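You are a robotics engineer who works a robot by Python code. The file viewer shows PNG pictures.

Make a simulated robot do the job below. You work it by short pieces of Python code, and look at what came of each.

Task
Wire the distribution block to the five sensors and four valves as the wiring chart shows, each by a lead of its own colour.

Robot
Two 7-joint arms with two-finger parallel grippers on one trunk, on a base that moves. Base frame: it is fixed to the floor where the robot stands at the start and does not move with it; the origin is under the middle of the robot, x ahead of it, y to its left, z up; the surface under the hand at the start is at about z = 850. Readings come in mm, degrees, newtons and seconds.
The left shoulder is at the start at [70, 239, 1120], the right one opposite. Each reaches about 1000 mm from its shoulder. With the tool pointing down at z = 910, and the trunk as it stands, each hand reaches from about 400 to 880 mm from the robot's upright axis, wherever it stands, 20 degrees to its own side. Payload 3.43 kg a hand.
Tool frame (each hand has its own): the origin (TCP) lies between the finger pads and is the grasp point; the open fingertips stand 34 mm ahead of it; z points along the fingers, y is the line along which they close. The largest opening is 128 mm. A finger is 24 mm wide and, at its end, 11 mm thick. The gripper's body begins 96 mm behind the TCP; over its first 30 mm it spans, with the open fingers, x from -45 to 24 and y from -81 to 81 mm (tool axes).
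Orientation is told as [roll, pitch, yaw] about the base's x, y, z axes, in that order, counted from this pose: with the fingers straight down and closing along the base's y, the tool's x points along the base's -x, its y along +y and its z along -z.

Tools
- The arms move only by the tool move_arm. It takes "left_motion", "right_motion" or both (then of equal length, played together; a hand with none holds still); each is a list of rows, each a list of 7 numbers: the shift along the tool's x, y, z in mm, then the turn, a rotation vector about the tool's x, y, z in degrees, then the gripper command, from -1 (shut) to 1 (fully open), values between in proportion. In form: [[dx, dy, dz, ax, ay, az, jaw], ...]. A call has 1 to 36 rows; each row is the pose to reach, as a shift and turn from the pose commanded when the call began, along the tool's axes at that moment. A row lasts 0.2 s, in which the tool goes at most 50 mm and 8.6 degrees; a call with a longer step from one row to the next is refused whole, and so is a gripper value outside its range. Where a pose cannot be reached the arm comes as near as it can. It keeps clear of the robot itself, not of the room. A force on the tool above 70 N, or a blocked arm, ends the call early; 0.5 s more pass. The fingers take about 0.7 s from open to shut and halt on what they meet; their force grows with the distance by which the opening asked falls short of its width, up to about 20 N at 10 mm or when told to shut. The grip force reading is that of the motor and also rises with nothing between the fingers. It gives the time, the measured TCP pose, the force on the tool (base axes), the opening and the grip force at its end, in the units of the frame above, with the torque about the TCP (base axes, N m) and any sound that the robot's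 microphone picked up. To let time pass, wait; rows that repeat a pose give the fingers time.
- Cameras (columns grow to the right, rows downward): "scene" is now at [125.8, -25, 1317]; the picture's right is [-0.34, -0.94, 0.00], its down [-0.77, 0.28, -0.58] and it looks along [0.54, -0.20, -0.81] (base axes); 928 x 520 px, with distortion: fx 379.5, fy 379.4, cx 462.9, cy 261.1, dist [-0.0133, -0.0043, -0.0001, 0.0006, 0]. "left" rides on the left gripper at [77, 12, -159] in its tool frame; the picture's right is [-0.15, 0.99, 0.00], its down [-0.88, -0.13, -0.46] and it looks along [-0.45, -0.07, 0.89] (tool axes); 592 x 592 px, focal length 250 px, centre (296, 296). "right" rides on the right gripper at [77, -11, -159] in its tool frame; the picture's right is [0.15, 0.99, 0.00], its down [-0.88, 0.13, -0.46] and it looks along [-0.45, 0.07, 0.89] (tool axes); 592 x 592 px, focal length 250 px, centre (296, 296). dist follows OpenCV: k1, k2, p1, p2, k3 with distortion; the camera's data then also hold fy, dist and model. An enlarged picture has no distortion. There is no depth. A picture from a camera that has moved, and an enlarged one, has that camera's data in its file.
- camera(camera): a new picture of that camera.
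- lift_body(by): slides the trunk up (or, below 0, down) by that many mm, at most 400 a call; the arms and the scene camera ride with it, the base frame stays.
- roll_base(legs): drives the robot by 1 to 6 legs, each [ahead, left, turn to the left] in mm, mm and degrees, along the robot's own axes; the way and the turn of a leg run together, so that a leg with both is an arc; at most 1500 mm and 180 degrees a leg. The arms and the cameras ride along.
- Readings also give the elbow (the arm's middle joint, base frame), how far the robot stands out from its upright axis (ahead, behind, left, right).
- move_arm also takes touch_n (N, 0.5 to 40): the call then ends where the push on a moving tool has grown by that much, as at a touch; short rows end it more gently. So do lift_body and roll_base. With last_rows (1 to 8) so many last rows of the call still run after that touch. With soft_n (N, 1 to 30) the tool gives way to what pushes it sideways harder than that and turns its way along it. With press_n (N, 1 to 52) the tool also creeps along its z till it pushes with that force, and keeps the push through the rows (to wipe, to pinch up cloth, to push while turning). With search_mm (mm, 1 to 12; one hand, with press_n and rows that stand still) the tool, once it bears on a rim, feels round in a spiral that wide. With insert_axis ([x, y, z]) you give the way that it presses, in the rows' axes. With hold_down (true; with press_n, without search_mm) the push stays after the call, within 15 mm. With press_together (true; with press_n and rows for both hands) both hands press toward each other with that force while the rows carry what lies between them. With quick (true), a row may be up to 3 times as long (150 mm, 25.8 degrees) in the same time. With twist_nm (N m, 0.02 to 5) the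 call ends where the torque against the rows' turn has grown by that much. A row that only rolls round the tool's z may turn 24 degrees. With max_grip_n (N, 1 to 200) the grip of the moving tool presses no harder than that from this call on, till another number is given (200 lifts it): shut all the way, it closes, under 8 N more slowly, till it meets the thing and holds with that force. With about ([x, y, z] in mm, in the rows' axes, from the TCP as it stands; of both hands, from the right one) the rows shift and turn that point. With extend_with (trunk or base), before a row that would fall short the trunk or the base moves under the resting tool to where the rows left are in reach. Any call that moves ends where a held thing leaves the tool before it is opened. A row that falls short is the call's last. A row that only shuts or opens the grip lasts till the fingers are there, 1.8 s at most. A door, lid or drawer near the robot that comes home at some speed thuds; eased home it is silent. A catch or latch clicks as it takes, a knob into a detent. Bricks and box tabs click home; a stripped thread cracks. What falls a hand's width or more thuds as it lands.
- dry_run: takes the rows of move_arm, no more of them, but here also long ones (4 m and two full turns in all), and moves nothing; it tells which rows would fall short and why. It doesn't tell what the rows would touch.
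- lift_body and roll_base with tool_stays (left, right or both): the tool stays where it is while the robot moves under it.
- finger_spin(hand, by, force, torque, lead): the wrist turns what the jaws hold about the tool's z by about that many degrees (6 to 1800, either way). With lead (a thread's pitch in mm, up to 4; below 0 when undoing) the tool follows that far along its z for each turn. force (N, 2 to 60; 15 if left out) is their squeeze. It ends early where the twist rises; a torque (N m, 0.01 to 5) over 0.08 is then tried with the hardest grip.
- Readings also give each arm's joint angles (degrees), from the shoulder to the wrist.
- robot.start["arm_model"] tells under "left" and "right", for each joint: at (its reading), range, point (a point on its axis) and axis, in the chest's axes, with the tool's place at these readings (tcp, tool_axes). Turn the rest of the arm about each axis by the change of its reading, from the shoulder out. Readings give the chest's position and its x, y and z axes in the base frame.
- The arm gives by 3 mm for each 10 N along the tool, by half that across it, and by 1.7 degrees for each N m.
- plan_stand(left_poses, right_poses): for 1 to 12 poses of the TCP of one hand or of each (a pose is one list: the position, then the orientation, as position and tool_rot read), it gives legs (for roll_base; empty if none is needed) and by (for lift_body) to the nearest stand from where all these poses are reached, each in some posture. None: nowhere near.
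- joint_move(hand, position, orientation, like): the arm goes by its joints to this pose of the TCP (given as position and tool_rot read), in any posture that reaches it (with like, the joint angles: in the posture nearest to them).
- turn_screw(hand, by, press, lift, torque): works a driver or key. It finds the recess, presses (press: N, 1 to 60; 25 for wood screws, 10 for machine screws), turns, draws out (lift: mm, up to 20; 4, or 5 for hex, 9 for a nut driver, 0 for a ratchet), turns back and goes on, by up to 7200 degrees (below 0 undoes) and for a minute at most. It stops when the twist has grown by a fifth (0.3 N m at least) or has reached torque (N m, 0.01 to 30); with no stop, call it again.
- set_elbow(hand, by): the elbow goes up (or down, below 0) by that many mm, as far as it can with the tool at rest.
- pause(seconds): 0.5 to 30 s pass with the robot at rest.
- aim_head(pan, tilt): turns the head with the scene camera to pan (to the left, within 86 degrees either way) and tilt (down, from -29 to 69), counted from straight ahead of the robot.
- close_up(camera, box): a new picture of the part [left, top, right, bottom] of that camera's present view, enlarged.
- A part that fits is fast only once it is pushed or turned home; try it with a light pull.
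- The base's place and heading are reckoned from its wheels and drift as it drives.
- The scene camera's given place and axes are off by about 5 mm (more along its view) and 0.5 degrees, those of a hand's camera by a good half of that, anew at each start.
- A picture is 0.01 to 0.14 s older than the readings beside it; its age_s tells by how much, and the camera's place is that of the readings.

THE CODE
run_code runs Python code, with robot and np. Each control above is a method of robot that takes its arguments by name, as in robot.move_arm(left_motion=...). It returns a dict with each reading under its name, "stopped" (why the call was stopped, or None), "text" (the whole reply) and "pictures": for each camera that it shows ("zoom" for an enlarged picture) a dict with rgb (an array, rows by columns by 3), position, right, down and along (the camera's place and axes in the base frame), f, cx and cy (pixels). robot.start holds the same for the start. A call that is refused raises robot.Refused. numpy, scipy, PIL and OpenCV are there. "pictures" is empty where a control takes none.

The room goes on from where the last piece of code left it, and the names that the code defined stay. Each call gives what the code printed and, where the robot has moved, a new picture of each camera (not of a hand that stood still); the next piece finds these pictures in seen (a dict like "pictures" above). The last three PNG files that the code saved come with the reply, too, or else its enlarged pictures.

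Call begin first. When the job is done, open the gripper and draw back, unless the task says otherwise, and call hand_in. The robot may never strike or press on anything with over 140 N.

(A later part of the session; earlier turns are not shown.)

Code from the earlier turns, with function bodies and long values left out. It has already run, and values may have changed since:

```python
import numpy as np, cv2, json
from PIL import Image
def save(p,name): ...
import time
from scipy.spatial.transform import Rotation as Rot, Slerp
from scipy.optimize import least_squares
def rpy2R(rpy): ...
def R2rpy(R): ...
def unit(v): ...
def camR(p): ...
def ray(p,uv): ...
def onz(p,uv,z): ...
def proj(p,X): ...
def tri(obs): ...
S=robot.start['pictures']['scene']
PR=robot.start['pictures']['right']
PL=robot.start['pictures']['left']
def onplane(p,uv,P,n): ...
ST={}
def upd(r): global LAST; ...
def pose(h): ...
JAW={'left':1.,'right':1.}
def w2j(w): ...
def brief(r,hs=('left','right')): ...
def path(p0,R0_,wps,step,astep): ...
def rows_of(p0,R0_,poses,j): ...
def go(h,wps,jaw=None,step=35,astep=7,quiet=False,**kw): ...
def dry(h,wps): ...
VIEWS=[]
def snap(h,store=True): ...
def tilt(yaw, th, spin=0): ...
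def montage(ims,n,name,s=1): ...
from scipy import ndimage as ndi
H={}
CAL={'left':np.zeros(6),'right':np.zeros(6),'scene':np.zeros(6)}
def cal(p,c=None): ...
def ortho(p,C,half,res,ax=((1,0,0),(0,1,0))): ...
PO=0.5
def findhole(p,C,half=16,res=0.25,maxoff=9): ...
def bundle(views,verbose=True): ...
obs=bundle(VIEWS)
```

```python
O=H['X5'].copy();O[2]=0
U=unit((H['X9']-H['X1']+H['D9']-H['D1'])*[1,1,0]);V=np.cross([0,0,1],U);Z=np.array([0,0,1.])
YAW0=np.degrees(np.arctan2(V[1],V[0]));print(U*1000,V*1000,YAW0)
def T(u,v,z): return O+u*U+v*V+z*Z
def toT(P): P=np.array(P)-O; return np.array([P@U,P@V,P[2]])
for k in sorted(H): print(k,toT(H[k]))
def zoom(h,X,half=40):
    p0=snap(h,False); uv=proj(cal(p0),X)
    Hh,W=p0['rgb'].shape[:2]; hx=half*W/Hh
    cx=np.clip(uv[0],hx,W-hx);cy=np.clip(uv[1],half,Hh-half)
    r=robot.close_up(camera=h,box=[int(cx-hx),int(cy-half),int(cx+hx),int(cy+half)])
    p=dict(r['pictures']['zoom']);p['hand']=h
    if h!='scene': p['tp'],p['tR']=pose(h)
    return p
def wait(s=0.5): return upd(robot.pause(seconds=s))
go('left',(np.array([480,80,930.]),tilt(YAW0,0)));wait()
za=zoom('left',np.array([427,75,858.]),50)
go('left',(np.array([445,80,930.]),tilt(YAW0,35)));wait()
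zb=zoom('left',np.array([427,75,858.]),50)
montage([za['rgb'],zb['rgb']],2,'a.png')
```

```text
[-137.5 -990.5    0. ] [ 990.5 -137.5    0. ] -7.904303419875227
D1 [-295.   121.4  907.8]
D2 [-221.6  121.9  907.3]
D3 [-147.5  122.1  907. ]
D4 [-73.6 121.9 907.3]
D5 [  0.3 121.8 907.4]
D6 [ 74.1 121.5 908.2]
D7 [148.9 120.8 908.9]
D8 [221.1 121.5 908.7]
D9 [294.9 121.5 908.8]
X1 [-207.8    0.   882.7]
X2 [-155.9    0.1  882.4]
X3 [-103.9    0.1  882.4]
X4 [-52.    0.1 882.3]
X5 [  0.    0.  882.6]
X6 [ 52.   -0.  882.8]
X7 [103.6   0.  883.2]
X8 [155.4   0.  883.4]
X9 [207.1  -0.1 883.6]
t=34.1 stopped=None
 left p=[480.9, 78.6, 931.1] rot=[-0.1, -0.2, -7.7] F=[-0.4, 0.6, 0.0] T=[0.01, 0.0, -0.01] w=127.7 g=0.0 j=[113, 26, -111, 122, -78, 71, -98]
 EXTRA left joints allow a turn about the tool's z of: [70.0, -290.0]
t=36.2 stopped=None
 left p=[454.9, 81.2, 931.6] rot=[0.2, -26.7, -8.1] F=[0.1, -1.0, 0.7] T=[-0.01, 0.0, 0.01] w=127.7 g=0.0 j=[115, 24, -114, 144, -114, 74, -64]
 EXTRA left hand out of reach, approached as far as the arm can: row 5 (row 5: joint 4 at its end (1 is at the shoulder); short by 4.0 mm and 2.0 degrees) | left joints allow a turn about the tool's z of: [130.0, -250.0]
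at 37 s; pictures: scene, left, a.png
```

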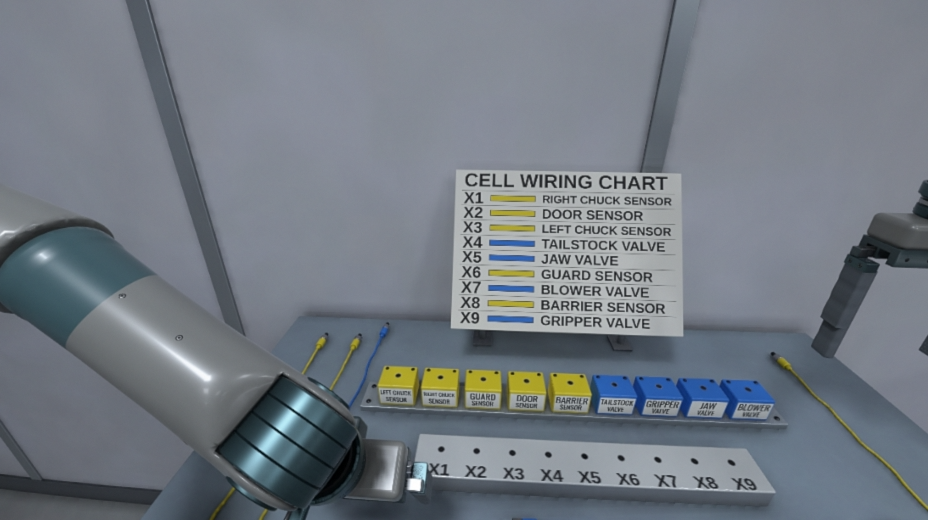

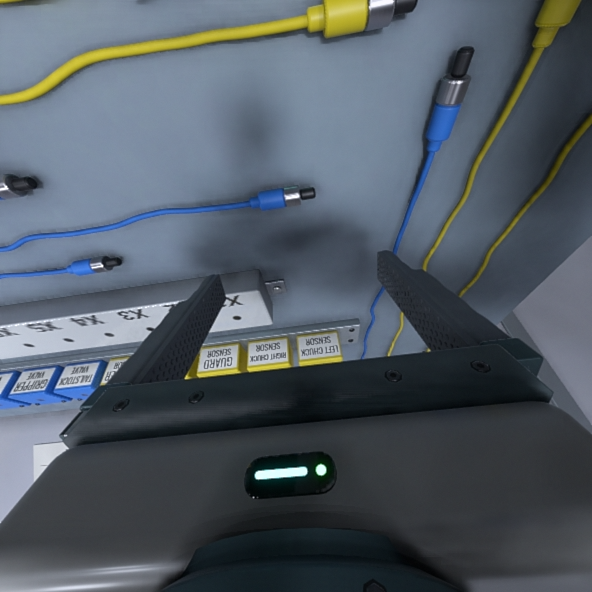

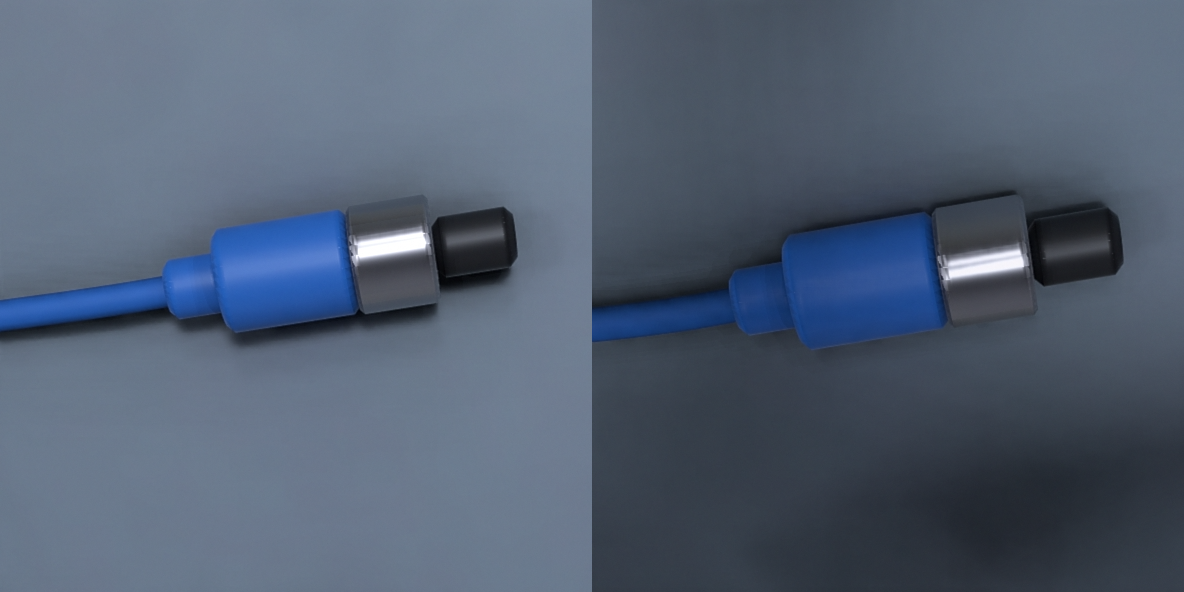

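```python
print(tri([(cal(za),(516,236)),(cal(zb),(1122-592,241))]),tri([(cal(za),(165,290)),(cal(zb),(732-592,303))]))
def grid(im,res,half,stepmm=10):
    im=im.copy();hx,hy=(half,half) if np.isscalar(half) else half
    for a in np.arange(-(hx//stepmm)*stepmm,hx+.1,stepmm):
        x=int(round((a+hx)/res));cv2.line(im,(x,0),(x,12),(255,0,0),1);cv2.putText(im,'%d'%a,(x-8,26),0,0.4,(255,255,0))
    for a in np.arange(-(hy//stepmm)*stepmm,hy+.1,stepmm):
        y=int(round((a+hy)/res));cv2.line(im,(0,y),(12,y),(255,0,0),1);cv2.putText(im,'%d'%a,(14,y+4),0,0.4,(255,255,0))
    return im
A,_=tri([(cal(za),(516,236)),(cal(zb),(1122-592,241))]);B,_=tri([(cal(za),(165,290)),(cal(zb),(732-592,303))])
a=unit((A-B)*[1,1,0]);C=(A+B)/2
ims=[]
for p in (za,zb):
    d=unit(C-cal(p)['position']);n2=unit(np.cross(d,a))
    im,_,_=ortho(cal(p),C,(45,15),0.1,(a,n2));ims.append(grid(im,0.1,(45,15),5))
montage(ims,1,'a.png')
AM=robot.start['arm_model']
def fk(h,q):
    m=AM[h];R=np.eye(3);t=np.zeros(3);pts=[]
    for i in range(7):
        ax=unit(m['axis'][i]);pt=np.array(m['point'][i]);pts.append(R@pt+t)
        Ri=Rot.from_rotvec(ax*np.radians(q[i]-m['at'][i])).as_matrix()
        t=t+R@(pt-Ri@pt);R=R@Ri
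    return R@np.array(m['tcp'])+t,R@np.array(m['tool_axes']).T,np.array(pts)
for h in('left','right'):
    p,R,pts=fk(h,ST[h+'_joint angles']);Cc=np.array(ST['chest axes']).T
    print(Cc@p+ST['chest position'],ST[h+'_position'],R2rpy(Cc@R),ST[h+'_tool_rot'])
print(ST['chest position'],ST['trunk travel left (down, up)'],ST['stands out'])
```

```text
(array([427.3, 107.1, 860.1]), [0.6, 0.6]) (array([420.2,  56. , 859.7]), [0.6, 0.6])
[450.8  80.7 933.2] [454.9, 81.0, 931.8] [  0.2 -27.1  -8.1] [0.3, -26.7, -8.1]
[ 474.4 -558.8 1103.2] [478.1, -559.3, 1100.7] [ 0.3  0.2 -8.1] [0.5, 0.4, -8.1]
[3.5, -1.4, 1130.9] [-611.0, 329.0] [536.0, 299.0, 468.0, 718.0]
at 37 s; pictures: a.png
```

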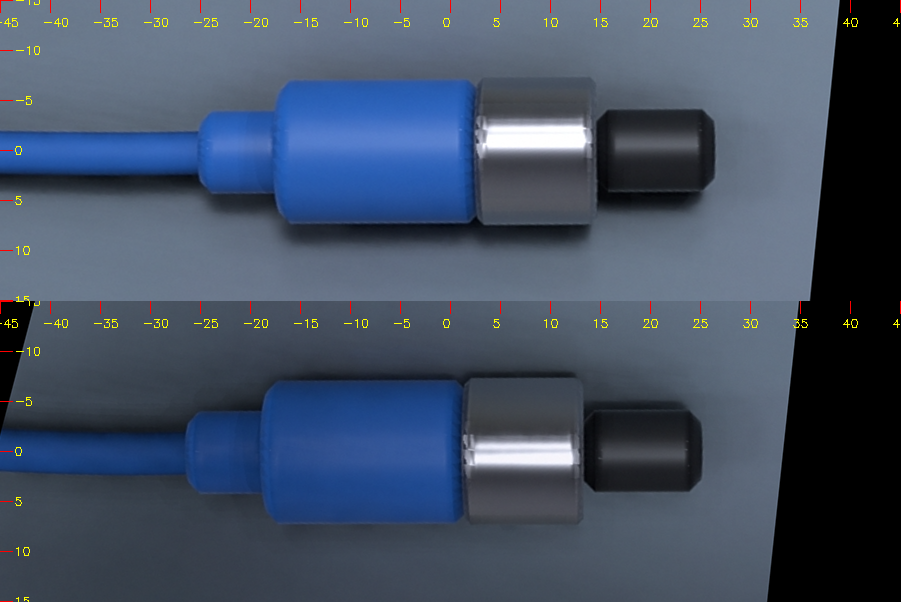

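```python
S['hand']='scene';PR['hand']='right';PL['hand']='left'
tips={}
for n,uv in dict(y1a=(120,431),y1b=(205,136),y2a=(177,420),y2b=(246,130),b1a=(220,374),b1b=(275,114),b2a=(430,265),b2b=(754,207),b3a=(294,312),b3b=(663,247),b4a=(442,313),y3a=(243,386),y3b=(662,308),y4a=(316,394),y4b=(729,312),y5b=(666,86)).items():
    tips[n]=toT(onz(S,uv,859));print(n,tips[n])
v=cal(VIEWS[8])
for n,uv in dict(b2b=(247,150),b4b=(247,62),y4b=(392,7),y5b=(218,345),y5mid=(205,5)).items(): print(n,toT(onz(v,uv,860)))
print([toT(onz(S,uv,852)) for uv in [(22,489),(163,122),(697,64),(780,340)]],toT(onz(v,(110,50),852)))
def ik(h,P,R,q0,w=0.0):
    lo,hi=np.array(AM[h]['range']).T
    mid=(lo+hi)/2
    def f(q):
        p,Q,pts=fk(h,q)
        return np.concatenate([(p-P),Rot.from_matrix(Q.T@R).as_rotvec(degrees=True)*3,0.01*(q-q0)])
    s=least_squares(f,np.clip(q0,lo+3.1,hi-3.1),bounds=(lo+3,hi-3),max_nfev=60)
    return s.x,np.linalg.norm(s.fun[:6])
def Rpick(a,th):
    # a: level unit vector toward the nose; camera on the cable side
    return tilt(np.degrees(np.arctan2(a[1],a[0])),th)
def Rins(head,th):
    # fingers point toward heading (deg, base), th below level, camera above
    return tilt(head,90-th,180)
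ql=np.array([113,26,-111,122,-78,71,-10.])
for dv,zc in [(-620,1200),(-660,1200),(-660,1280),(-700,1200)]:
    print('stand',dv,zc)
    Ch=np.array([0,0,zc])
    def loc(u,v,z): return np.array([v-dv,-u,z])-Ch
    for nm,P,R in [('pickfar',loc(-300,-120,885),Rpick([0,1,0],35)),('picknear',loc(-270,-240,885),Rpick([0,1,0],35)),('pickmid',loc(-80,-165,885),Rpick([0,1,0],35)),
        ('X1',loc(-208,-15,920),Rins(-30,35)),('X5',loc(0,-15,920),Rins(-30,35)),('D3',loc(-148,107,945),Rins(-30,35)),('D7',loc(148,107,945),Rins(-30,35))]:
        q,e=ik('left',P,R,ql);print('  ',nm,np.round(q),round(e,1),fk('left',q)[2][3]+Ch)
```

```text
y1a [-501.  -238.8  859. ]
y1b [-501.5  311.2  859. ]
y2a [-438.3 -238.7  859. ]
y2b [-424.2  313.6  859. ]
b1a [-397.1 -192.   859. ]
b1b [-371.7  357.2  859. ]
b2a [-118.2  -83.5  859. ]
b2b [428.4 -77.9 859. ]
b3a [-311.1 -122.4  859. ]
b3b [ 235.3 -123.5  859. ]
b4a [-114.8 -164.9  859. ]
y3a [-367.4 -213.   859. ]
y3b [ 180.7 -219.5  859. ]
y4a [-280.6 -240.5  859. ]
y4b [ 267.7 -244.4  859. ]
y5b [473.3 289.8 859. ]
b2b [421.7 -73.5 860. ]
b4b [ 426.6 -168.   860. ]
y4b [ 263.7 -239.6  860. ]
y5b [462.  274.6 860. ]
y5mid [ 476.8 -211.2  860. ]
[array([-598.7, -280. ,  852. ]), array([-602.9,  391.4,  852. ]), array([609.1, 376.4, 852. ]), array([ 316.2, -293.6,  852. ])] [ 596.6 -157.9  852. ]
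stand -620 1200
   pickfar [ 107.   28. -136.  118.  -96.   85.   -4.] 0.0 [ 444.4  417.7 1295.6]
   picknear [ 105.   24. -134.  137.  -96.   87.   19.] 0.0 [ 458.2  392.5 1282.6]
   pickmid [ 104.   -1. -126.  109.  -79.   86.   11.] 0.0 [ 485.1  208.8 1287.3]
   X1 [  62.   61.  -82.  128. -154.   45.   56.] 0.0 [ 275.2  598.6 1094.3]
   X5 [  57.   30.  -76.  124. -161.   72.   60.] 2.2 [395.1 427.4 999.7]
   D3 [  69.   46.  -80.  108. -142.   45.   47.] 0.0 [ 368.8  523.5 1092.8]
   D7 [  73.    9.  -86.   91. -154.   60.   64.] 0.0 [ 476.1  276.3 1080.5]
stand -660 1200
   pickfar [ 107.   26. -135.  110.  -95.   84.  -10.] 0.0 [ 448.9  409.1 1293.5]
   picknear [ 106.   24. -134.  130.  -95.   86.   12.] 0.0 [ 455.3  395.4 1290.7]
   pickmid [ 103.    0. -126.  102.  -80.   87.    4.] 0.0 [ 486.6  214.6 1281.8]
   X1 [  63.   58.  -80.  121. -149.   43.   51.] 0.0 [ 293.5  586.1 1090.5]
   X5 [  63.   30.  -81.  117. -159.   65.   63.] 0.0 [ 413.5  428.  1034.2]
   D3 [  72.   43.  -83.  100. -137.   40.   43.] 0.0 [ 387.4  506.7 1104.4]
   D7 [  75.    8.  -86.   83. -150.   54.   60.] 0.0 [ 480.   264.7 1091.1]
stand -660 1280
   pickfar [  98.   24. -137.  105. -100.   80.   -8.] 0.0 [ 464.8  393.5 1315.6]
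   picknear [  96.   23. -137.  125. -104.   85.   14.] 0.0 [ 469.2  384.3 1301. ]
   pickmid [  95.   -1. -130.   97.  -86.   84.    5.] 0.0 [ 493.2  203.1 1296.4]
   X1 [  47.   55.  -71.  115. -156.   39.   47.] 0.0 [ 274.2  570.4 1104. ]
   X5 [  39.   24.  -57.  111. -161.   63.   37.] 9.9 [330.4 391.5 978.9]
   D3 [  60.   40.  -76.   95. -144.   37.   39.] 0.0 [ 371.6  491.7 1116.4]
   D7 [  66.    6.  -85.   77. -158.   49.   59.] 0.0 [ 459.7  254.9 1110.8]
stand -700 1200
   pickfar [ 106.   25. -135.  103.  -94.   84.  -16.] 0.0 [ 454.7  398.2 1288.3]
   picknear [ 107.   24. -134.  124.  -94.   86.    5.] 0.0 [ 454.7  394.5 1294.6]
   pickmid [ 102.    0. -127.   95.  -80.   88.   -3.] 0.0 [ 488.   216.2 1274.3]
   X1 [  64.   55.  -80.  114. -144.   40.   46.] 0.0 [ 313.3  571.9 1089.3]
   X5 [  65.   29.  -81.  110. -156.   60.   59.] 0.0 [ 420.8  420.3 1041.4]
   D3 [  74.   39.  -84.   91. -132.   37.   37.] 0.0 [ 404.8  486.2 1109.7]
   D7 [  77.    6.  -88.   73. -146.   48.   56.] 0.0 [ 483.9  247.8 1104. ]
at 37 s; pictures: none, as the robot has not moved
```

```python
go('left',[(np.array([470,100,1020.]),tilt(YAW0,10)),(np.array([500,240,1040.]),tilt(YAW0+30,0))])
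go('right',(np.array([500,-300,1040.]),tilt(YAW0-30,0)))
r=upd(robot.lift_body(by=70));brief(r)
tgt=T(0,-670,0);b=ST['robot x, y, heading']
r=upd(robot.roll_base(legs=[[float(tgt[0]-b[0]),float(tgt[1]-b[1]),0],[0,0,float(YAW0)]]));brief(r)
print(ST['robot x, y, heading'],ST['chest position'])
r=upd(robot.aim_head(pan=0,tilt=42))
```

```text
t=38.9 stopped=None
 left p=[497.7, 239.4, 1038.7] rot=[0.0, -0.1, 21.8] F=[0.9, 0.5, 0.1] T=[-0.03, 0.0, 0.01] w=127.7 g=0.0 j=[127, 47, -114, 120, -67, 82, -93]
 EXTRA left joints allow a turn about the tool's z of: [80.0, -280.0]
t=42.1 stopped=None
 right p=[502.1, -301.2, 1037.5] rot=[-0.3, -0.2, -37.6] F=[0.6, -0.5, 0.6] T=[-0.02, 0.02, 0.0] w=128.0 g=0.0 j=[111, 57, -92, 118, -73, 98, -80]
 EXTRA right joints allow a turn about the tool's z of: [260.0, -90.0]
t=43.6 stopped=None
 left p=[499.0, 240.2, 1107.8] rot=[0.0, -0.2, 21.7] F=[0.8, 1.2, -0.3] T=[0.0, 0.01, 0.0] w=127.7 g=0.0 j=[128, 47, -115, 120, -66, 81, -93]
 right p=[501.3, -301.1, 1107.2] rot=[-0.3, -0.3, -37.7] F=[0.5, -0.4, 1.0] T=[-0.01, 0.02, -0.02] w=128.0 g=0.1 j=[112, 57, -94, 118, -73, 97, -80]
t=46.3 stopped=None
 left p=[368.4, 50.7, 1109.2] rot=[-0.3, -0.1, 14.9] F=[0.0, -0.2, -0.2] T=[0.02, -0.04, 0.0] w=127.7 g=0.0 j=[128, 47, -115, 120, -66, 81, -93]
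 right p=[301.5, -485.9, 1108.0] rot=[-0.3, -0.2, -45.0] F=[-0.7, 0.1, -0.1] T=[0.03, -0.01, 0.04] w=128.0 g=0.0 j=[112, 57, -94, 118, -73, 97, -80]
[-158.4, -125.0, -7.3] [-153.5, -124.4, 1200.4]
at 48 s; pictures: scene, right, left
```

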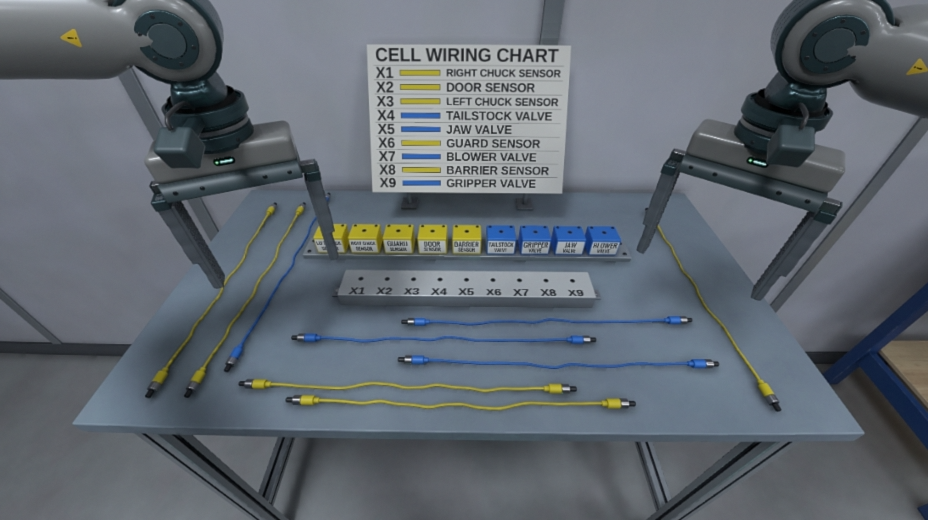

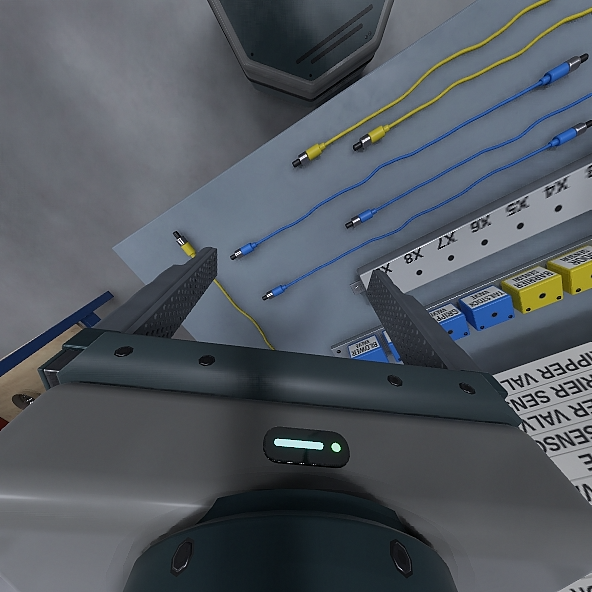

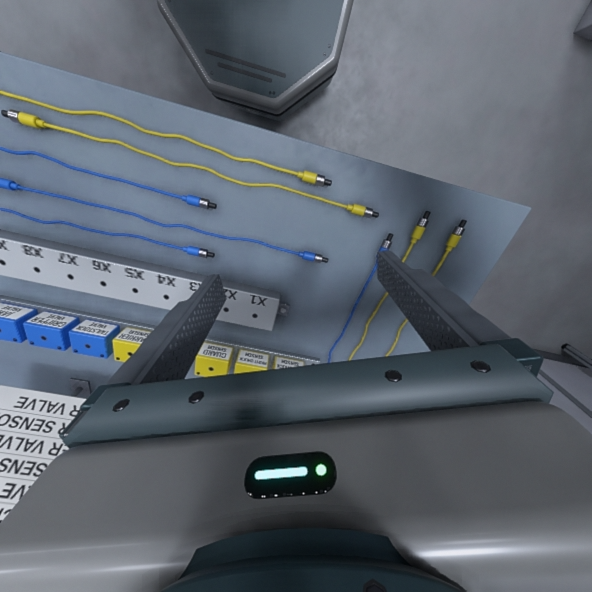

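```python
HT={}
for i in range(9):
    HT['X%d'%(i+1)]=np.array([(i-4)*52.,0,882.7]);HT['D%d'%(i+1)]=np.array([(i-4)*73.85,121.7,907.9])
def setframe(o,yaw):
    global O,U,V,YAW0
    O=np.array(o,float);YAW0=yaw;V=np.array([np.cos(np.radians(yaw)),np.sin(np.radians(yaw)),0]);U=np.cross(V,Z)
    for k in HT: H[k]=T(*HT[k])
def register(views,skip=(),fixz=True):
    for it in range(2):
        obs=[]
        for v in views:
            q=cal(v)
            for k in H:
                if k in skip: continue
                f=findhole(q,H[k],half=20 if it==0 else 14,maxoff=14 if it==0 else 5)
                if f: obs.append((q,k,f[0]))
        def res(x):
            setframe([x[0],x[1],0 if fixz else x[3]],x[2])
            return np.concatenate([proj(q,H[k])-uv for q,k,uv in obs]+[[x[3]*0.01]])
        s=least_squares(res,[O[0],O[1],YAW0,O[2]],loss='soft_l1',f_scale=0.7);e=res(s.x)
    print('register n',len(obs),'rms %.2f'%np.sqrt((e**2).mean()),np.round(s.x,2).tolist())
def go2(wl,wr,jl=None,jr=None,step=35,astep=7,quiet=False,**kw):
    if jl is not None: JAW['left']=jl
    if jr is not None: JAW['right']=jr
    if isinstance(wl,tuple): wl=[wl]
    if isinstance(wr,tuple): wr=[wr]
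    cur={h:pose(h) for h in('left','right')};ps={'left':[],'right':[]};prev=dict(cur)
    for a,b in zip(wl,wr):
        n=max(len(path(*prev['left'],[a],step,astep)),len(path(*prev['right'],[b],step,astep)))
        for h,w in(('left',a),('right',b)):
            p,R=prev[h];rv=Rot.from_matrix(R.T@w[1]).as_rotvec()
            ps[h]+=[(p+(np.array(w[0])-p)*i/n,R@Rot.from_rotvec(rv*i/n).as_matrix()) for i in range(1,n+1)]
            prev[h]=(np.array(w[0],float),w[1])
    while ps['left']:
        ch={h:ps[h][:36] for h in ps};ps={h:ps[h][36:] for h in ps}
        r=upd(robot.move_arm(left_motion=rows_of(*cur['left'],ch['left'],JAW['left']),right_motion=rows_of(*cur['right'],ch['right'],JAW['right']),**kw))
        if r['stopped'] or 'out of reach' in r['text']: break
        cur={h:ch[h][-1] for h in ch}
    if not quiet or r['stopped'] or 'out of reach' in r['text']: brief(r)
    return r
vs=[snap('left',False),snap('right',False)]
print(O,YAW0);register(vs)
go2((T(-240,-60,1000),tilt(YAW0+20,0)),(T(240,-60,1000),tilt(YAW0-20,0)));wait()
vs+=[snap('left',False),snap('right',False)]
register(vs[2:]);register(vs,fixz=False);register(vs)
TH=30
go2((T(-260,-122,930),Rpick(-U,TH)),(T(185,-122,930),Rpick(U,TH)),jl=w2j(40),jr=w2j(40));wait()
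zl=zoom('left',T(-285,-122,860),50);zr=zoom('right',T(209,-123,860),50)
montage([zl['rgb'],zr['rgb']],2,'a.png')
```

```text
[ 508.3 -217.     0. ] -7.904303419875227
register n 17 rms 0.40 [508.01, -212.93, -7.73, 0.0]
t=49.8 stopped=None
 left p=[481.7, 32.4, 999.5] rot=[-0.2, -0.1, 12.2] F=[0.1, -0.8, 0.4] T=[0.02, 0.01, 0.02] w=127.7 g=0.1 j=[112, 39, -118, 102, -75, 74, -104]
 right p=[417.1, -442.7, 998.9] rot=[0.0, 0.0, -27.7] F=[-0.1, 0.3, 0.0] T=[0.03, -0.02, 0.01] w=128.0 g=0.1 j=[98, 44, -97, 102, -84, 88, -101]
 EXTRA left joints allow a turn about the tool's z of: [70.0, -280.0] | right joints allow a turn about the tool's z of: [270.0, -70.0]
register n 15 rms 0.62 [507.7, -213.85, -7.59, 0.0]
register n 32 rms 0.49 [508.13, -213.52, -7.67, -0.78]
register n 32 rms 0.58 [507.8, -213.4, -7.63, 0.0]
t=53.6 stopped=None
 left p=[420.7, 58.9, 929.5] rot=[0.1, -30.3, 82.5] F=[0.3, 0.4, -0.3] T=[-0.01, -0.03, 0.01] w=39.8 g=0.0 j=[109, 27, -126, 112, -90, 89, -11]
 right p=[362.5, -379.9, 930.5] rot=[0.0, -29.9, -97.6] F=[0.7, -0.5, -0.1] T=[0.01, -0.03, -0.01] w=39.3 g=0.2 j=[99, 24, -112, 109, -91, 100, -6]
 EXTRA left joints allow a turn about the tool's z of: [160.0, -180.0] | right joints allow a turn about the tool's z of: [180.0, -160.0]
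at 54 s; pictures: scene, right, left, a.png
```

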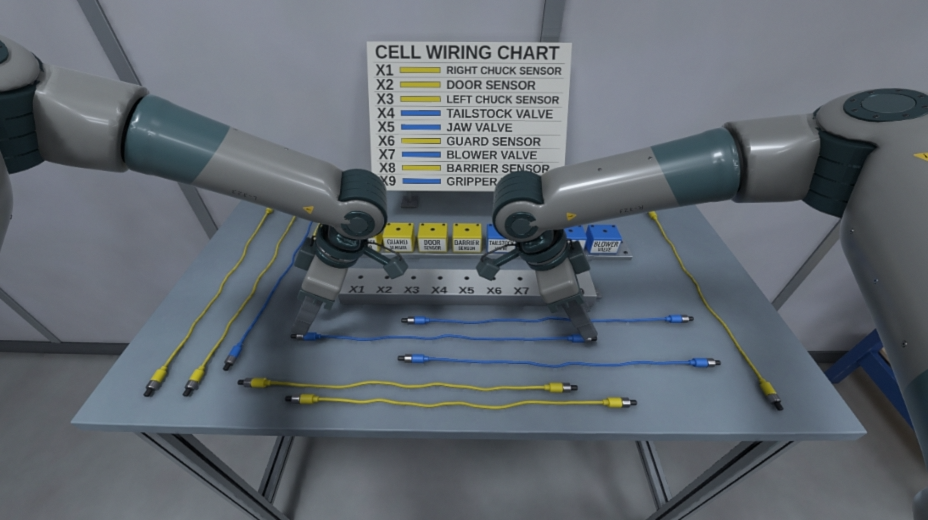

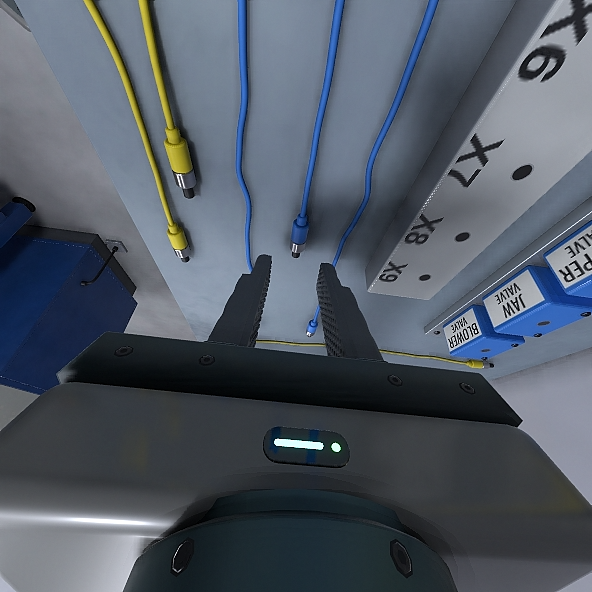

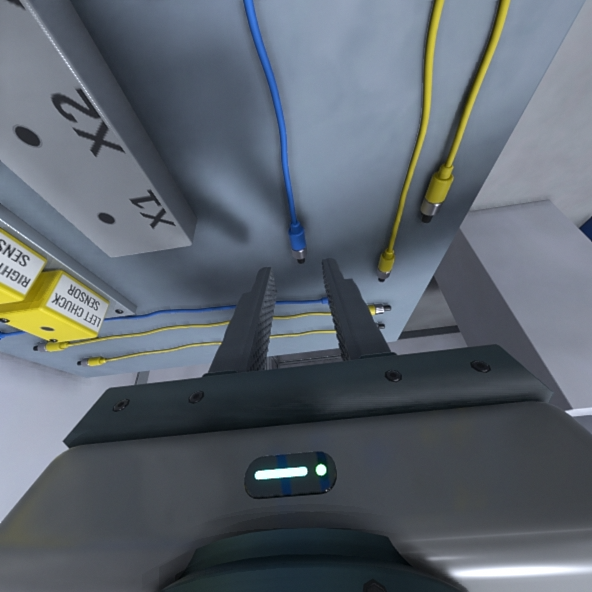

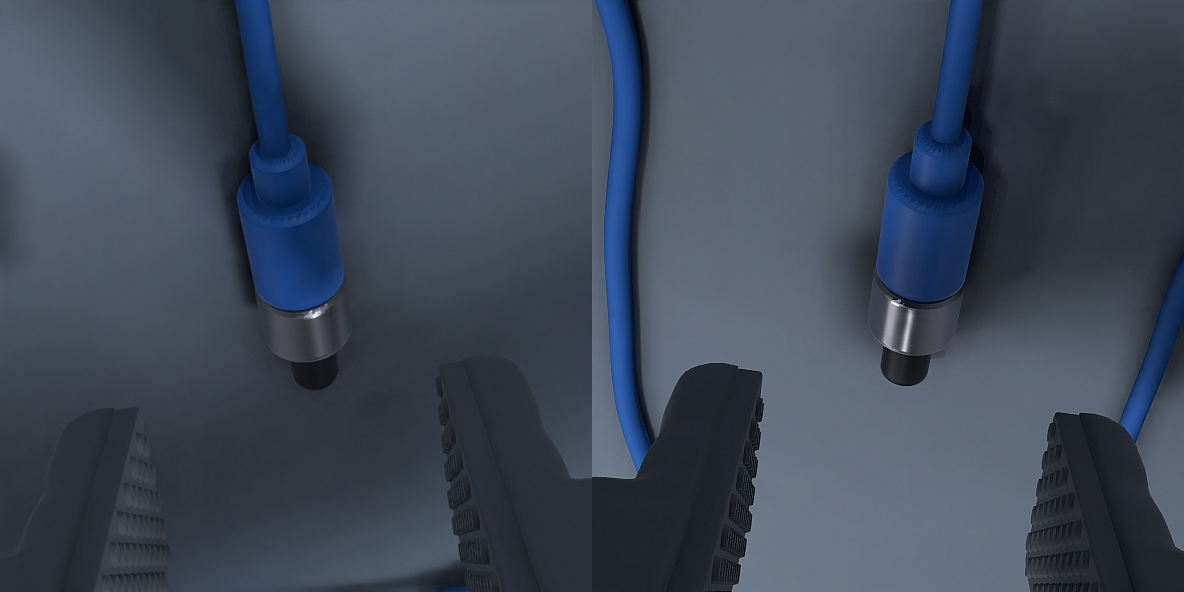

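```python
from scipy.optimize import minimize
SEC=[('k',[(0,3.0),(1.1,4),(12,4)]),('m',[(12,6.9),(12.4,7.25),(23.6,7.25),(24,6.9)]),('c',[(24,6.1),(25,7),(42.8,7),(44,5.9)]),('c',[(44,4),(51,4),(52,3.1)]),('w',[(52,2.1),(56,2.1)])]
ANG=np.linspace(0,2*np.pi,28,endpoint=False)
def hulls(p,tip,a):
    e1=unit(np.cross(a,[0.3,0.5,0.81] if abs(np.dot(a,[0.3,0.5,0.81]))<0.9 else [1,0,0]));e2=np.cross(a,e1)
    ring=np.cos(ANG)[:,None]*e1+np.sin(ANG)[:,None]*e2
    out=[];sc=-np.dot(np.array(p['position'])-tip,a)
    for kind,pr in SEC:
        X=np.concatenate([tip-a*s+r*ring for s,r in pr])
        hl=cv2.convexHull(proj(p,X).astype(np.float32))[:,0]
        out.append((abs((pr[0][0]+pr[-1][0])/2-sc),kind,hl))
    out.sort(key=lambda t:-t[0]);return out
def contour(p,tip,a,sp=4):
    hs=hulls(p,tip,a);res=[]
    for i,(_,kind,hl) in enumerate(hs):
        if kind=='w': continue
        hl=hl.astype(float);cl=np.vstack([hl,hl[:1]]);d=np.diff(cl,axis=0);L=np.linalg.norm(d,axis=1);cs=np.r_[0,np.cumsum(L)]
        t=np.linspace(0,cs[-1],60,endpoint=False);j=np.clip(np.searchsorted(cs,t,'right')-1,0,len(L)-1)
        P=cl[j]+d[j]*((t-cs[j])/np.maximum(L[j],1e-9))[:,None];N=np.stack([d[j,1],-d[j,0]],1)/np.maximum(L[j],1e-9)[:,None]
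        N*=np.sign(((P-hl.mean(0))*N).sum(1))[:,None]
        ok=np.ones(len(P),bool)
        for i2,(_,k2,h2) in enumerate(hs):
            if i2==i: continue
            if i2>i or (kind=='c' and k2 in'cw'):
                ok&=np.array([cv2.pointPolygonTest(h2,(float(x),float(y)),True)<-0.5 for x,y in P+N*1.0])
        res.append((kind,P[ok],N[ok]))
    return res
def chroma(rgb,col):
    f=rgb.astype(np.float32)+6;R,G,B=f[...,0],f[...,1],f[...,2]
    c=(B-R)/(B+R) if col=='b' else ((R+G)/2-B)/((R+G)/2+B)
    return np.clip((c-0.2)/0.25,0,1) if col=='b' else np.clip((c+0.0)/0.45,0,1)
def samp(img,P): return ndi.map_coordinates(img,[P[...,1]-PO,P[...,0]-PO],order=1,mode='nearest')
def edges(p,tip,a,col,rng):
    if 'ch'+col not in p:
        p['ch'+col]=cv2.GaussianBlur(chroma(p['rgb'],col),(0,0),1.0);p['lum']=cv2.GaussianBlur(np.log(p['rgb'].astype(np.float32).mean(2)+8),(0,0),1.0)
    sc=p['f']/np.linalg.norm(tip-p['position']);ts=np.arange(-rng*sc,rng*sc+.01,0.5);out=[]
    for kind,P,N in contour(p,tip,a):
        if kind=='m' or not len(P): continue
        G=P[:,None]+N[:,None]*ts[None,:,None]
        g=-np.gradient(samp(p['ch'+col],G),axis=1) if kind=='c' else np.gradient(samp(p['lum'],G),axis=1)
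        g=g*np.exp(-0.5*(ts/(rng*sc*1.2))**2)
        j=g.argmax(1);ok=(g.max(1)>0.035)&(j>0)&(j<len(ts)-1)
        out+=[(P[i]+N[i]*ts[j[i]],N[i],sc) for i in np.where(ok)[0]]
    return out
def fitplug(ps,tip,a,col,mode='free',prior=None,rngs=(5,3,2,1.2,0.8)):
    tip=np.array(tip,float);a=unit(a)
    for rng in rngs:
        E=[edges(p,tip,a,col,rng) for p in ps]
        e1=unit(np.cross(a,Z if abs(a[2])<0.9 else V));e2=np.cross(a,e1);mid=tip-26*a
        def par(x):
            if mode=='table': b=unit(a+e1*x[2]/26);return mid+[x[0],x[1],0]+26*b,b
            b=unit(a+e1*x[3]/26+e2*x[4]/26);return mid+x[:3]+26*b,b
        # each edge point belongs to the model section whose outline it is nearest to
        own=[]
        for p,Ed in zip(ps,E):
            hs=hulls(p,tip,a);idx=[i for i,h_ in enumerate(hs) if h_[1] in'ck']
            own.append([idx[int(np.argmin([abs(cv2.pointPolygonTest(hs[i][2],(float(q[0]),float(q[1])),True)) for i in idx]))] for q,_,_ in Ed])
        def res(x):
            t,b=par(x);r=[]
            for p,Ed,ow in zip(ps,E,own):
                hs=hulls(p,t,b)
                r+=[cv2.pointPolygonTest(hs[i][2],(float(q[0]),float(q[1])),True)/sc for (q,n,sc),i in zip(Ed,ow)]
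            r=list(r)+list(x*0.02)
            if prior: r+=list(prior(t,b))
            return np.array(r)
        n=3 if mode=='table' else 5
        def jac(x): return np.stack([(res(x+0.1*e)-res(x-0.1*e))/0.2 for e in np.eye(n)],1)
        s=least_squares(res,np.zeros(n),jac,loss='cauchy',f_scale=max(0.15,rng/6),max_nfev=15)
        tip,a=par(s.x)
    return tip,a,(float(np.round(np.median(np.abs(s.fun)),2)),[len(e) for e in E])
def overlay(p,tip,a,holes=()):
    im=p['rgb'].copy()
    if tip is not None:
        for kind,P,N in contour(p,tip,a):
            for x,y in P: cv2.circle(im,(int(x),int(y)),1,(255,60,60),-1)
    for Cn in holes:
        for x,y in proj(p,Cn+4.6*np.stack([np.cos(ANG),np.sin(ANG),0*ANG],1)): cv2.circle(im,(int(x),int(y)),1,(0,255,0),-1)
    return im
t0=time.time()
ql,qr=cal(zl),cal(zr)
tl=fitplug([ql],onz(ql,(316,378),860),-U,'b','table');tr=fitplug([qr],onz(qr,(904-592,373),860),U,'b','table')
for t in(tl,tr): print(toT(t[0]),np.degrees(np.arctan2(t[1]@V,abs(t[1]@U))),t[2])
print(time.time()-t0)
montage([overlay(ql,*tl[:2]),overlay(qr,*tr[:2])],2,'a.png')
```

```text
[-304.7 -122.8  860. ] -0.3277131295684835 (0.24, [100])
[ 225.9 -119.5  860. ] 0.03909155001777427 (0.19, [102])
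0.7674486637115479
at 54 s; pictures: a.png
```

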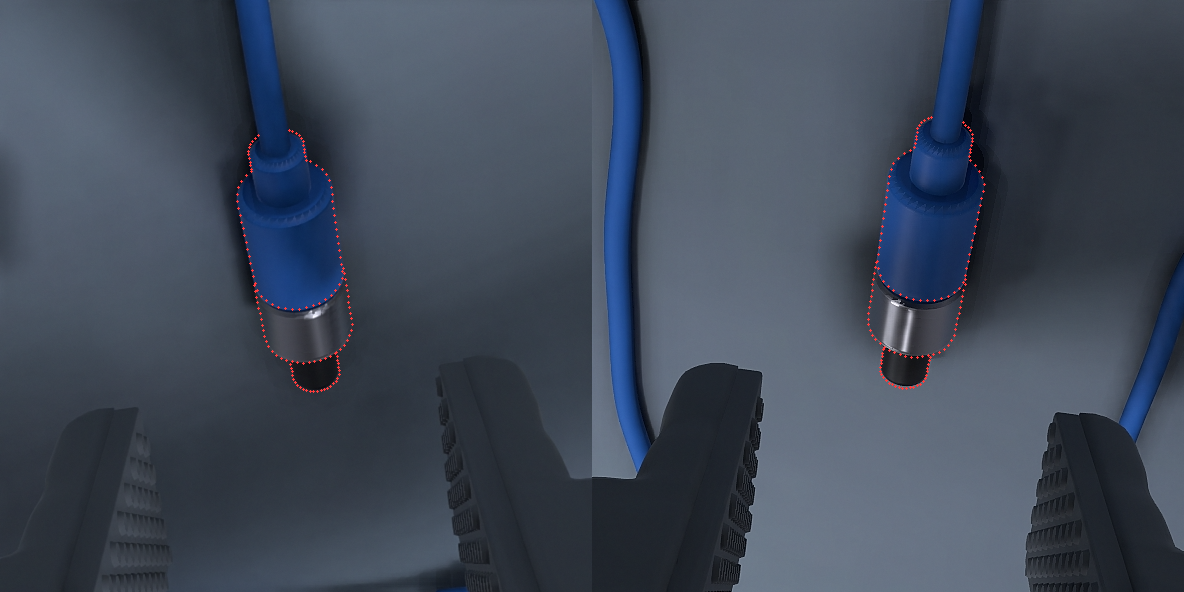

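```python
ZT=850.
tl=fitplug([ql],onz(ql,(316,378),ZT+7.25),-U,'b','table');tr=fitplug([qr],onz(qr,(904-592,373),ZT+7.25),U,'b','table')
for t in(tl,tr): print(toT(t[0]),t[2])
def pickpose(tip,a,dz,th=None,s=38):
    R=Rpick(a,TH if th is None else th);c=np.array(tip)-s*a;c[2]=ZT+dz
    return c-R@[12,0,34],R
def corner(h):
    p,R=pose(h);return p+R@[12,0,34]
go2(pickpose(*tl[:2],14),pickpose(*tr[:2],14),jl=w2j(28),jr=w2j(28),step=15);wait()
print(toT(corner('left')),toT(corner('right')))
for h,t in(('left',tl),('right',tr)):
    r=go(h,pickpose(*t[:2],-4),step=1.5,touch_n=3)
    print(h,toT(corner(h)))
    wait();print(toT(corner(h)),ST[h+'_force'])
zl=zoom('left',tl[0]-26*tl[1],50);zr=zoom('right',tr[0]-26*tr[1],50)
zs=zoom('scene',tl[0]-26*tl[1],44);zs2=zoom('scene',tr[0]-26*tr[1],44)
montage([zl['rgb'],zr['rgb']],2,'a.png');montage([zs['rgb'][:,164:764],zs2['rgb'][:,164:764]],2,'b.png')
```

```text
[-307.4 -122.7  857.2] (0.13, [95])
[ 228.4 -119.3  857.2] (0.19, [98])
t=55.3 stopped=None
 left p=[419.9, 64.1, 902.7] rot=[0.3, -29.8, 82.5] F=[1.1, -0.7, -0.1] T=[-0.01, -0.02, -0.01] w=27.9 g=0.0 j=[106, 28, -127, 111, -92, 87, -10]
 right p=[365.5, -379.2, 899.6] rot=[-0.1, -29.9, -97.6] F=[0.3, -0.7, -0.5] T=[0.01, 0.02, 0.01] w=27.6 g=0.1 j=[96, 23, -113, 107, -94, 99, -6]
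 EXTRA left joints allow a turn about the tool's z of: [160.0, -180.0] | right joints allow a turn about the tool's z of: [180.0, -160.0]
[-269.9 -123.9  867.3] [ 189.9 -119.   864.1]
t=59.1 stopped=stopped in row 14 (left hand): the force on the tool changed by as much as was asked; the commanded pose now lies on the row's line, as far along as the tool got
 left p=[421.4, 64.4, 886.6] rot=[-0.2, -29.9, 82.2] F=[-0.9, -1.1, 0.7] T=[0.03, 0.01, 0.02] w=27.9 g=0.0 j=[104, 27, -127, 111, -94, 86, -10]
 EXTRA left joints allow a turn about the tool's z of: [160.0, -180.0] | stopped in row 14 (left hand): the force on the tool changed by as much as was asked; the commanded pose now lies on the row's line, as far along as the tool got
left [-270.4 -122.4  851.1]
[-269.4 -121.8  849.5] [-0.6, -0.2, -0.3]
t=62.6 stopped=stopped in row 13 (right hand): the force on the tool changed by as much as was asked; the commanded pose now lies on the row's line, as far along as the tool got
 right p=[364.4, -380.2, 885.0] rot=[-0.1, -29.9, -97.6] F=[-0.3, 0.0, -0.5] T=[-0.04, -0.03, 0.0] w=27.6 g=0.1 j=[95, 23, -113, 107, -95, 98, -6]
 EXTRA right joints allow a turn about the tool's z of: [180.0, -160.0] | stopped in row 13 (right hand): the force on the tool changed by as much as was asked; the commanded pose now lies on the row's line, as far along as the tool got
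right [ 190.9 -120.   849.5]
[ 190.9 -119.9  849.5] [0.1, 0.5, 0.2]
at 63 s; pictures: scene, right, left, a.png, b.png
```

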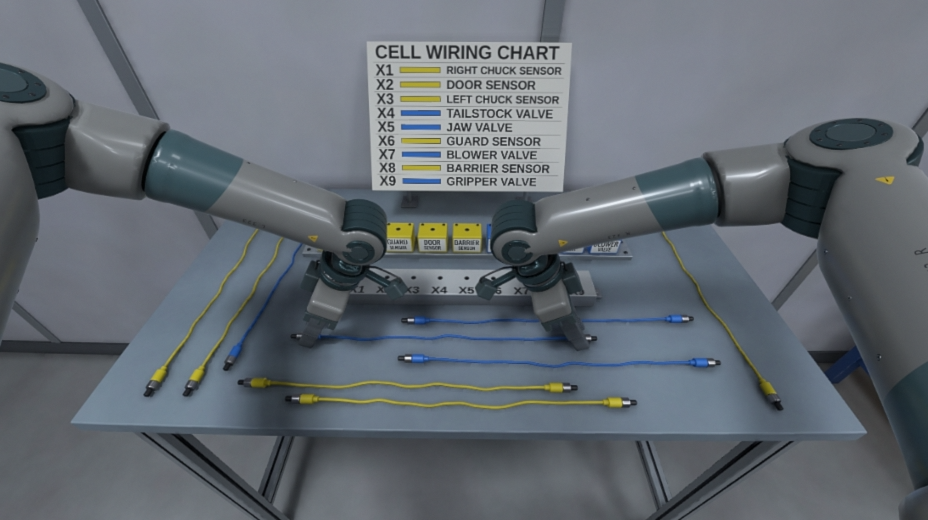

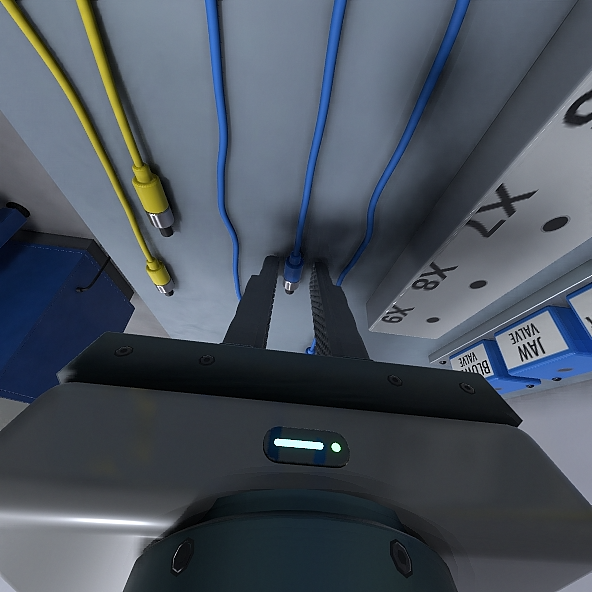

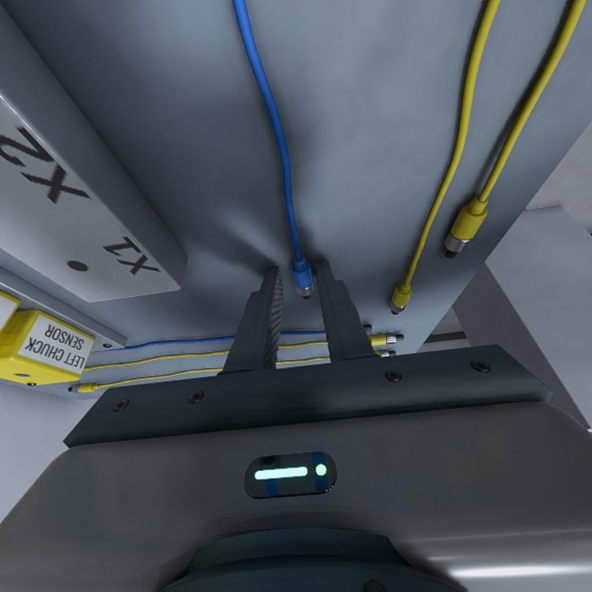

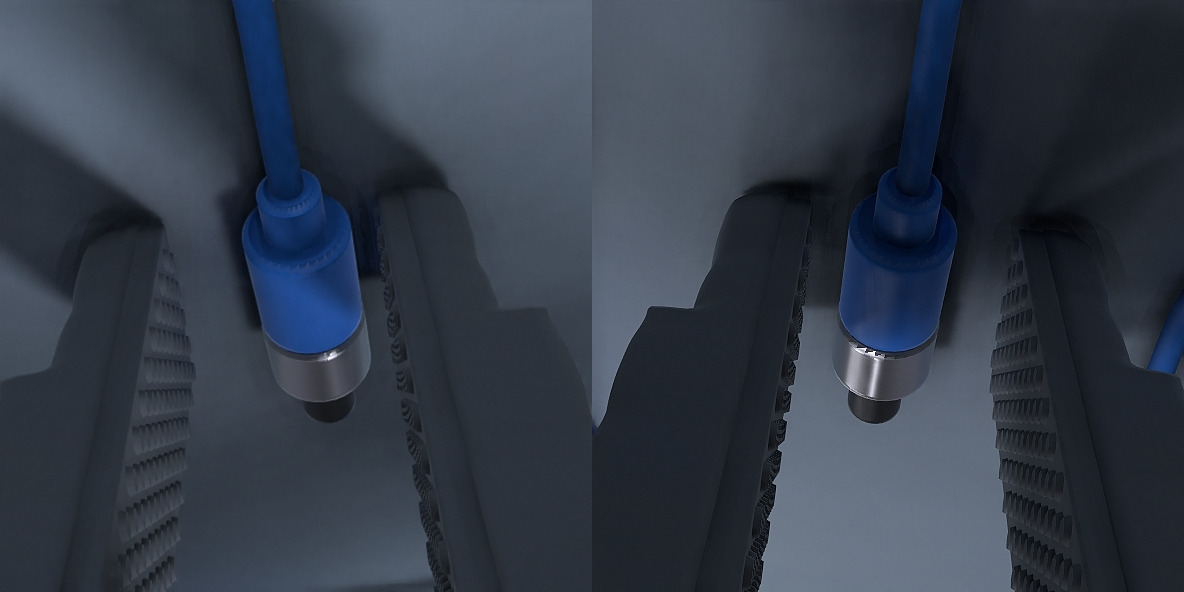

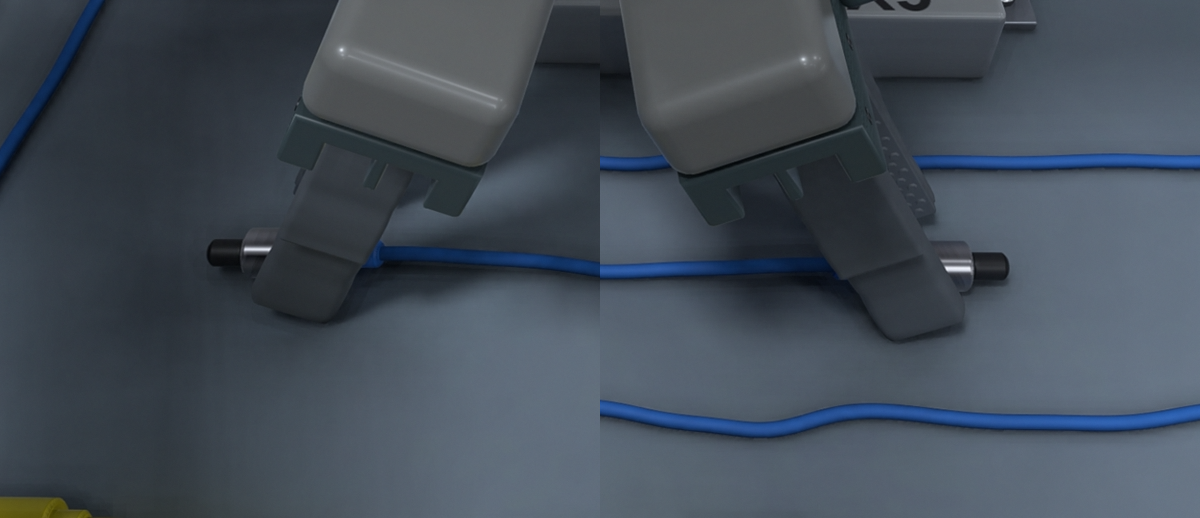

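```python
def rel(h,d,R=None):
    p,Q=pose(h);return (p+np.array(d,float),Q if R is None else R)
go2(rel('left',[0,0,0.6]),rel('right',[0,0,0.6]),quiet=True)
r=go2(rel('left',[0,0,0]),rel('right',[0,0,0]),jl=-1,jr=-1)
wait()
G={}
for h,t in(('left',tl),('right',tr)):
    q=cal(zoom(h,t[0]-26*t[1],50));f=fitplug([q],t[0],t[1],'b','table',rngs=(3,2,1.2,0.8));p,R=pose(h)
    G[h]=(R.T@(f[0]-p),R.T@f[1]);print(h,G[h][0],np.round(G[h][1],3),f[2])
go2([rel('left',[0,0,15]+2*U),rel('left',[0,0,130]+40*U)],[rel('right',[0,0,15]-2*U),rel('right',[0,0,130]-40*U)],step=20);wait()
def held(h):
    p,R=pose(h);return p+R@G[h][0],R@G[h][1]
ims=[]
for h in('left','right'):
    t,a=held(h);q=cal(zoom(h,t-26*a,50));ims.append(overlay(q,t,a))
montage(ims,2,'a.png')
```

```text
t=65.1 stopped=None
 left p=[422.0, 65.0, 885.1] rot=[-0.1, -29.7, 82.1] F=[0.0, -0.7, 0.2] T=[-0.01, 0.0, 0.04] w=13.5 g=19.9 j=[104, 27, -127, 111, -94, 86, -10]
 right p=[364.8, -381.6, 886.7] rot=[-0.2, -30.0, -98.1] F=[0.5, -0.7, -0.2] T=[0.04, 0.02, -0.02] w=13.4 g=20.4 j=[95, 23, -113, 107, -95, 98, -6]
 EXTRA left_mean force: [0.07, 0.1, -0.05] | right_mean force: [0.32, -0.04, 0.09] | left joints allow a turn about the tool's z of: [160.0, -180.0] | right joints allow a turn about the tool's z of: [180.0, -160.0]
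left [-25.6  -0.1  46.8] [-0.9  0.   0.5] (0.16, [33])
right [-22.1   1.5  46.8] [-0.9 -0.   0.5] (0.14, [82])
t=67.7 stopped=None
 left p=[416.9, 23.8, 1015.4] rot=[-0.2, -29.9, 82.1] F=[-0.2, -0.8, -0.1] T=[0.0, 0.02, 0.01] w=13.5 g=20.3 j=[115, 25, -120, 111, -81, 94, -13]
 right p=[368.9, -341.9, 1017.1] rot=[-0.2, -30.0, -98.0] F=[0.3, -0.7, -0.2] T=[-0.03, 0.02, 0.02] w=13.4 g=19.9 j=[110, 18, -112, 106, -79, 100, -8]
 EXTRA left joints allow a turn about the tool's z of: [160.0, -190.0] | right joints allow a turn about the tool's z of: [190.0, -160.0]
at 68 s; pictures: scene, right, left, a.png
```

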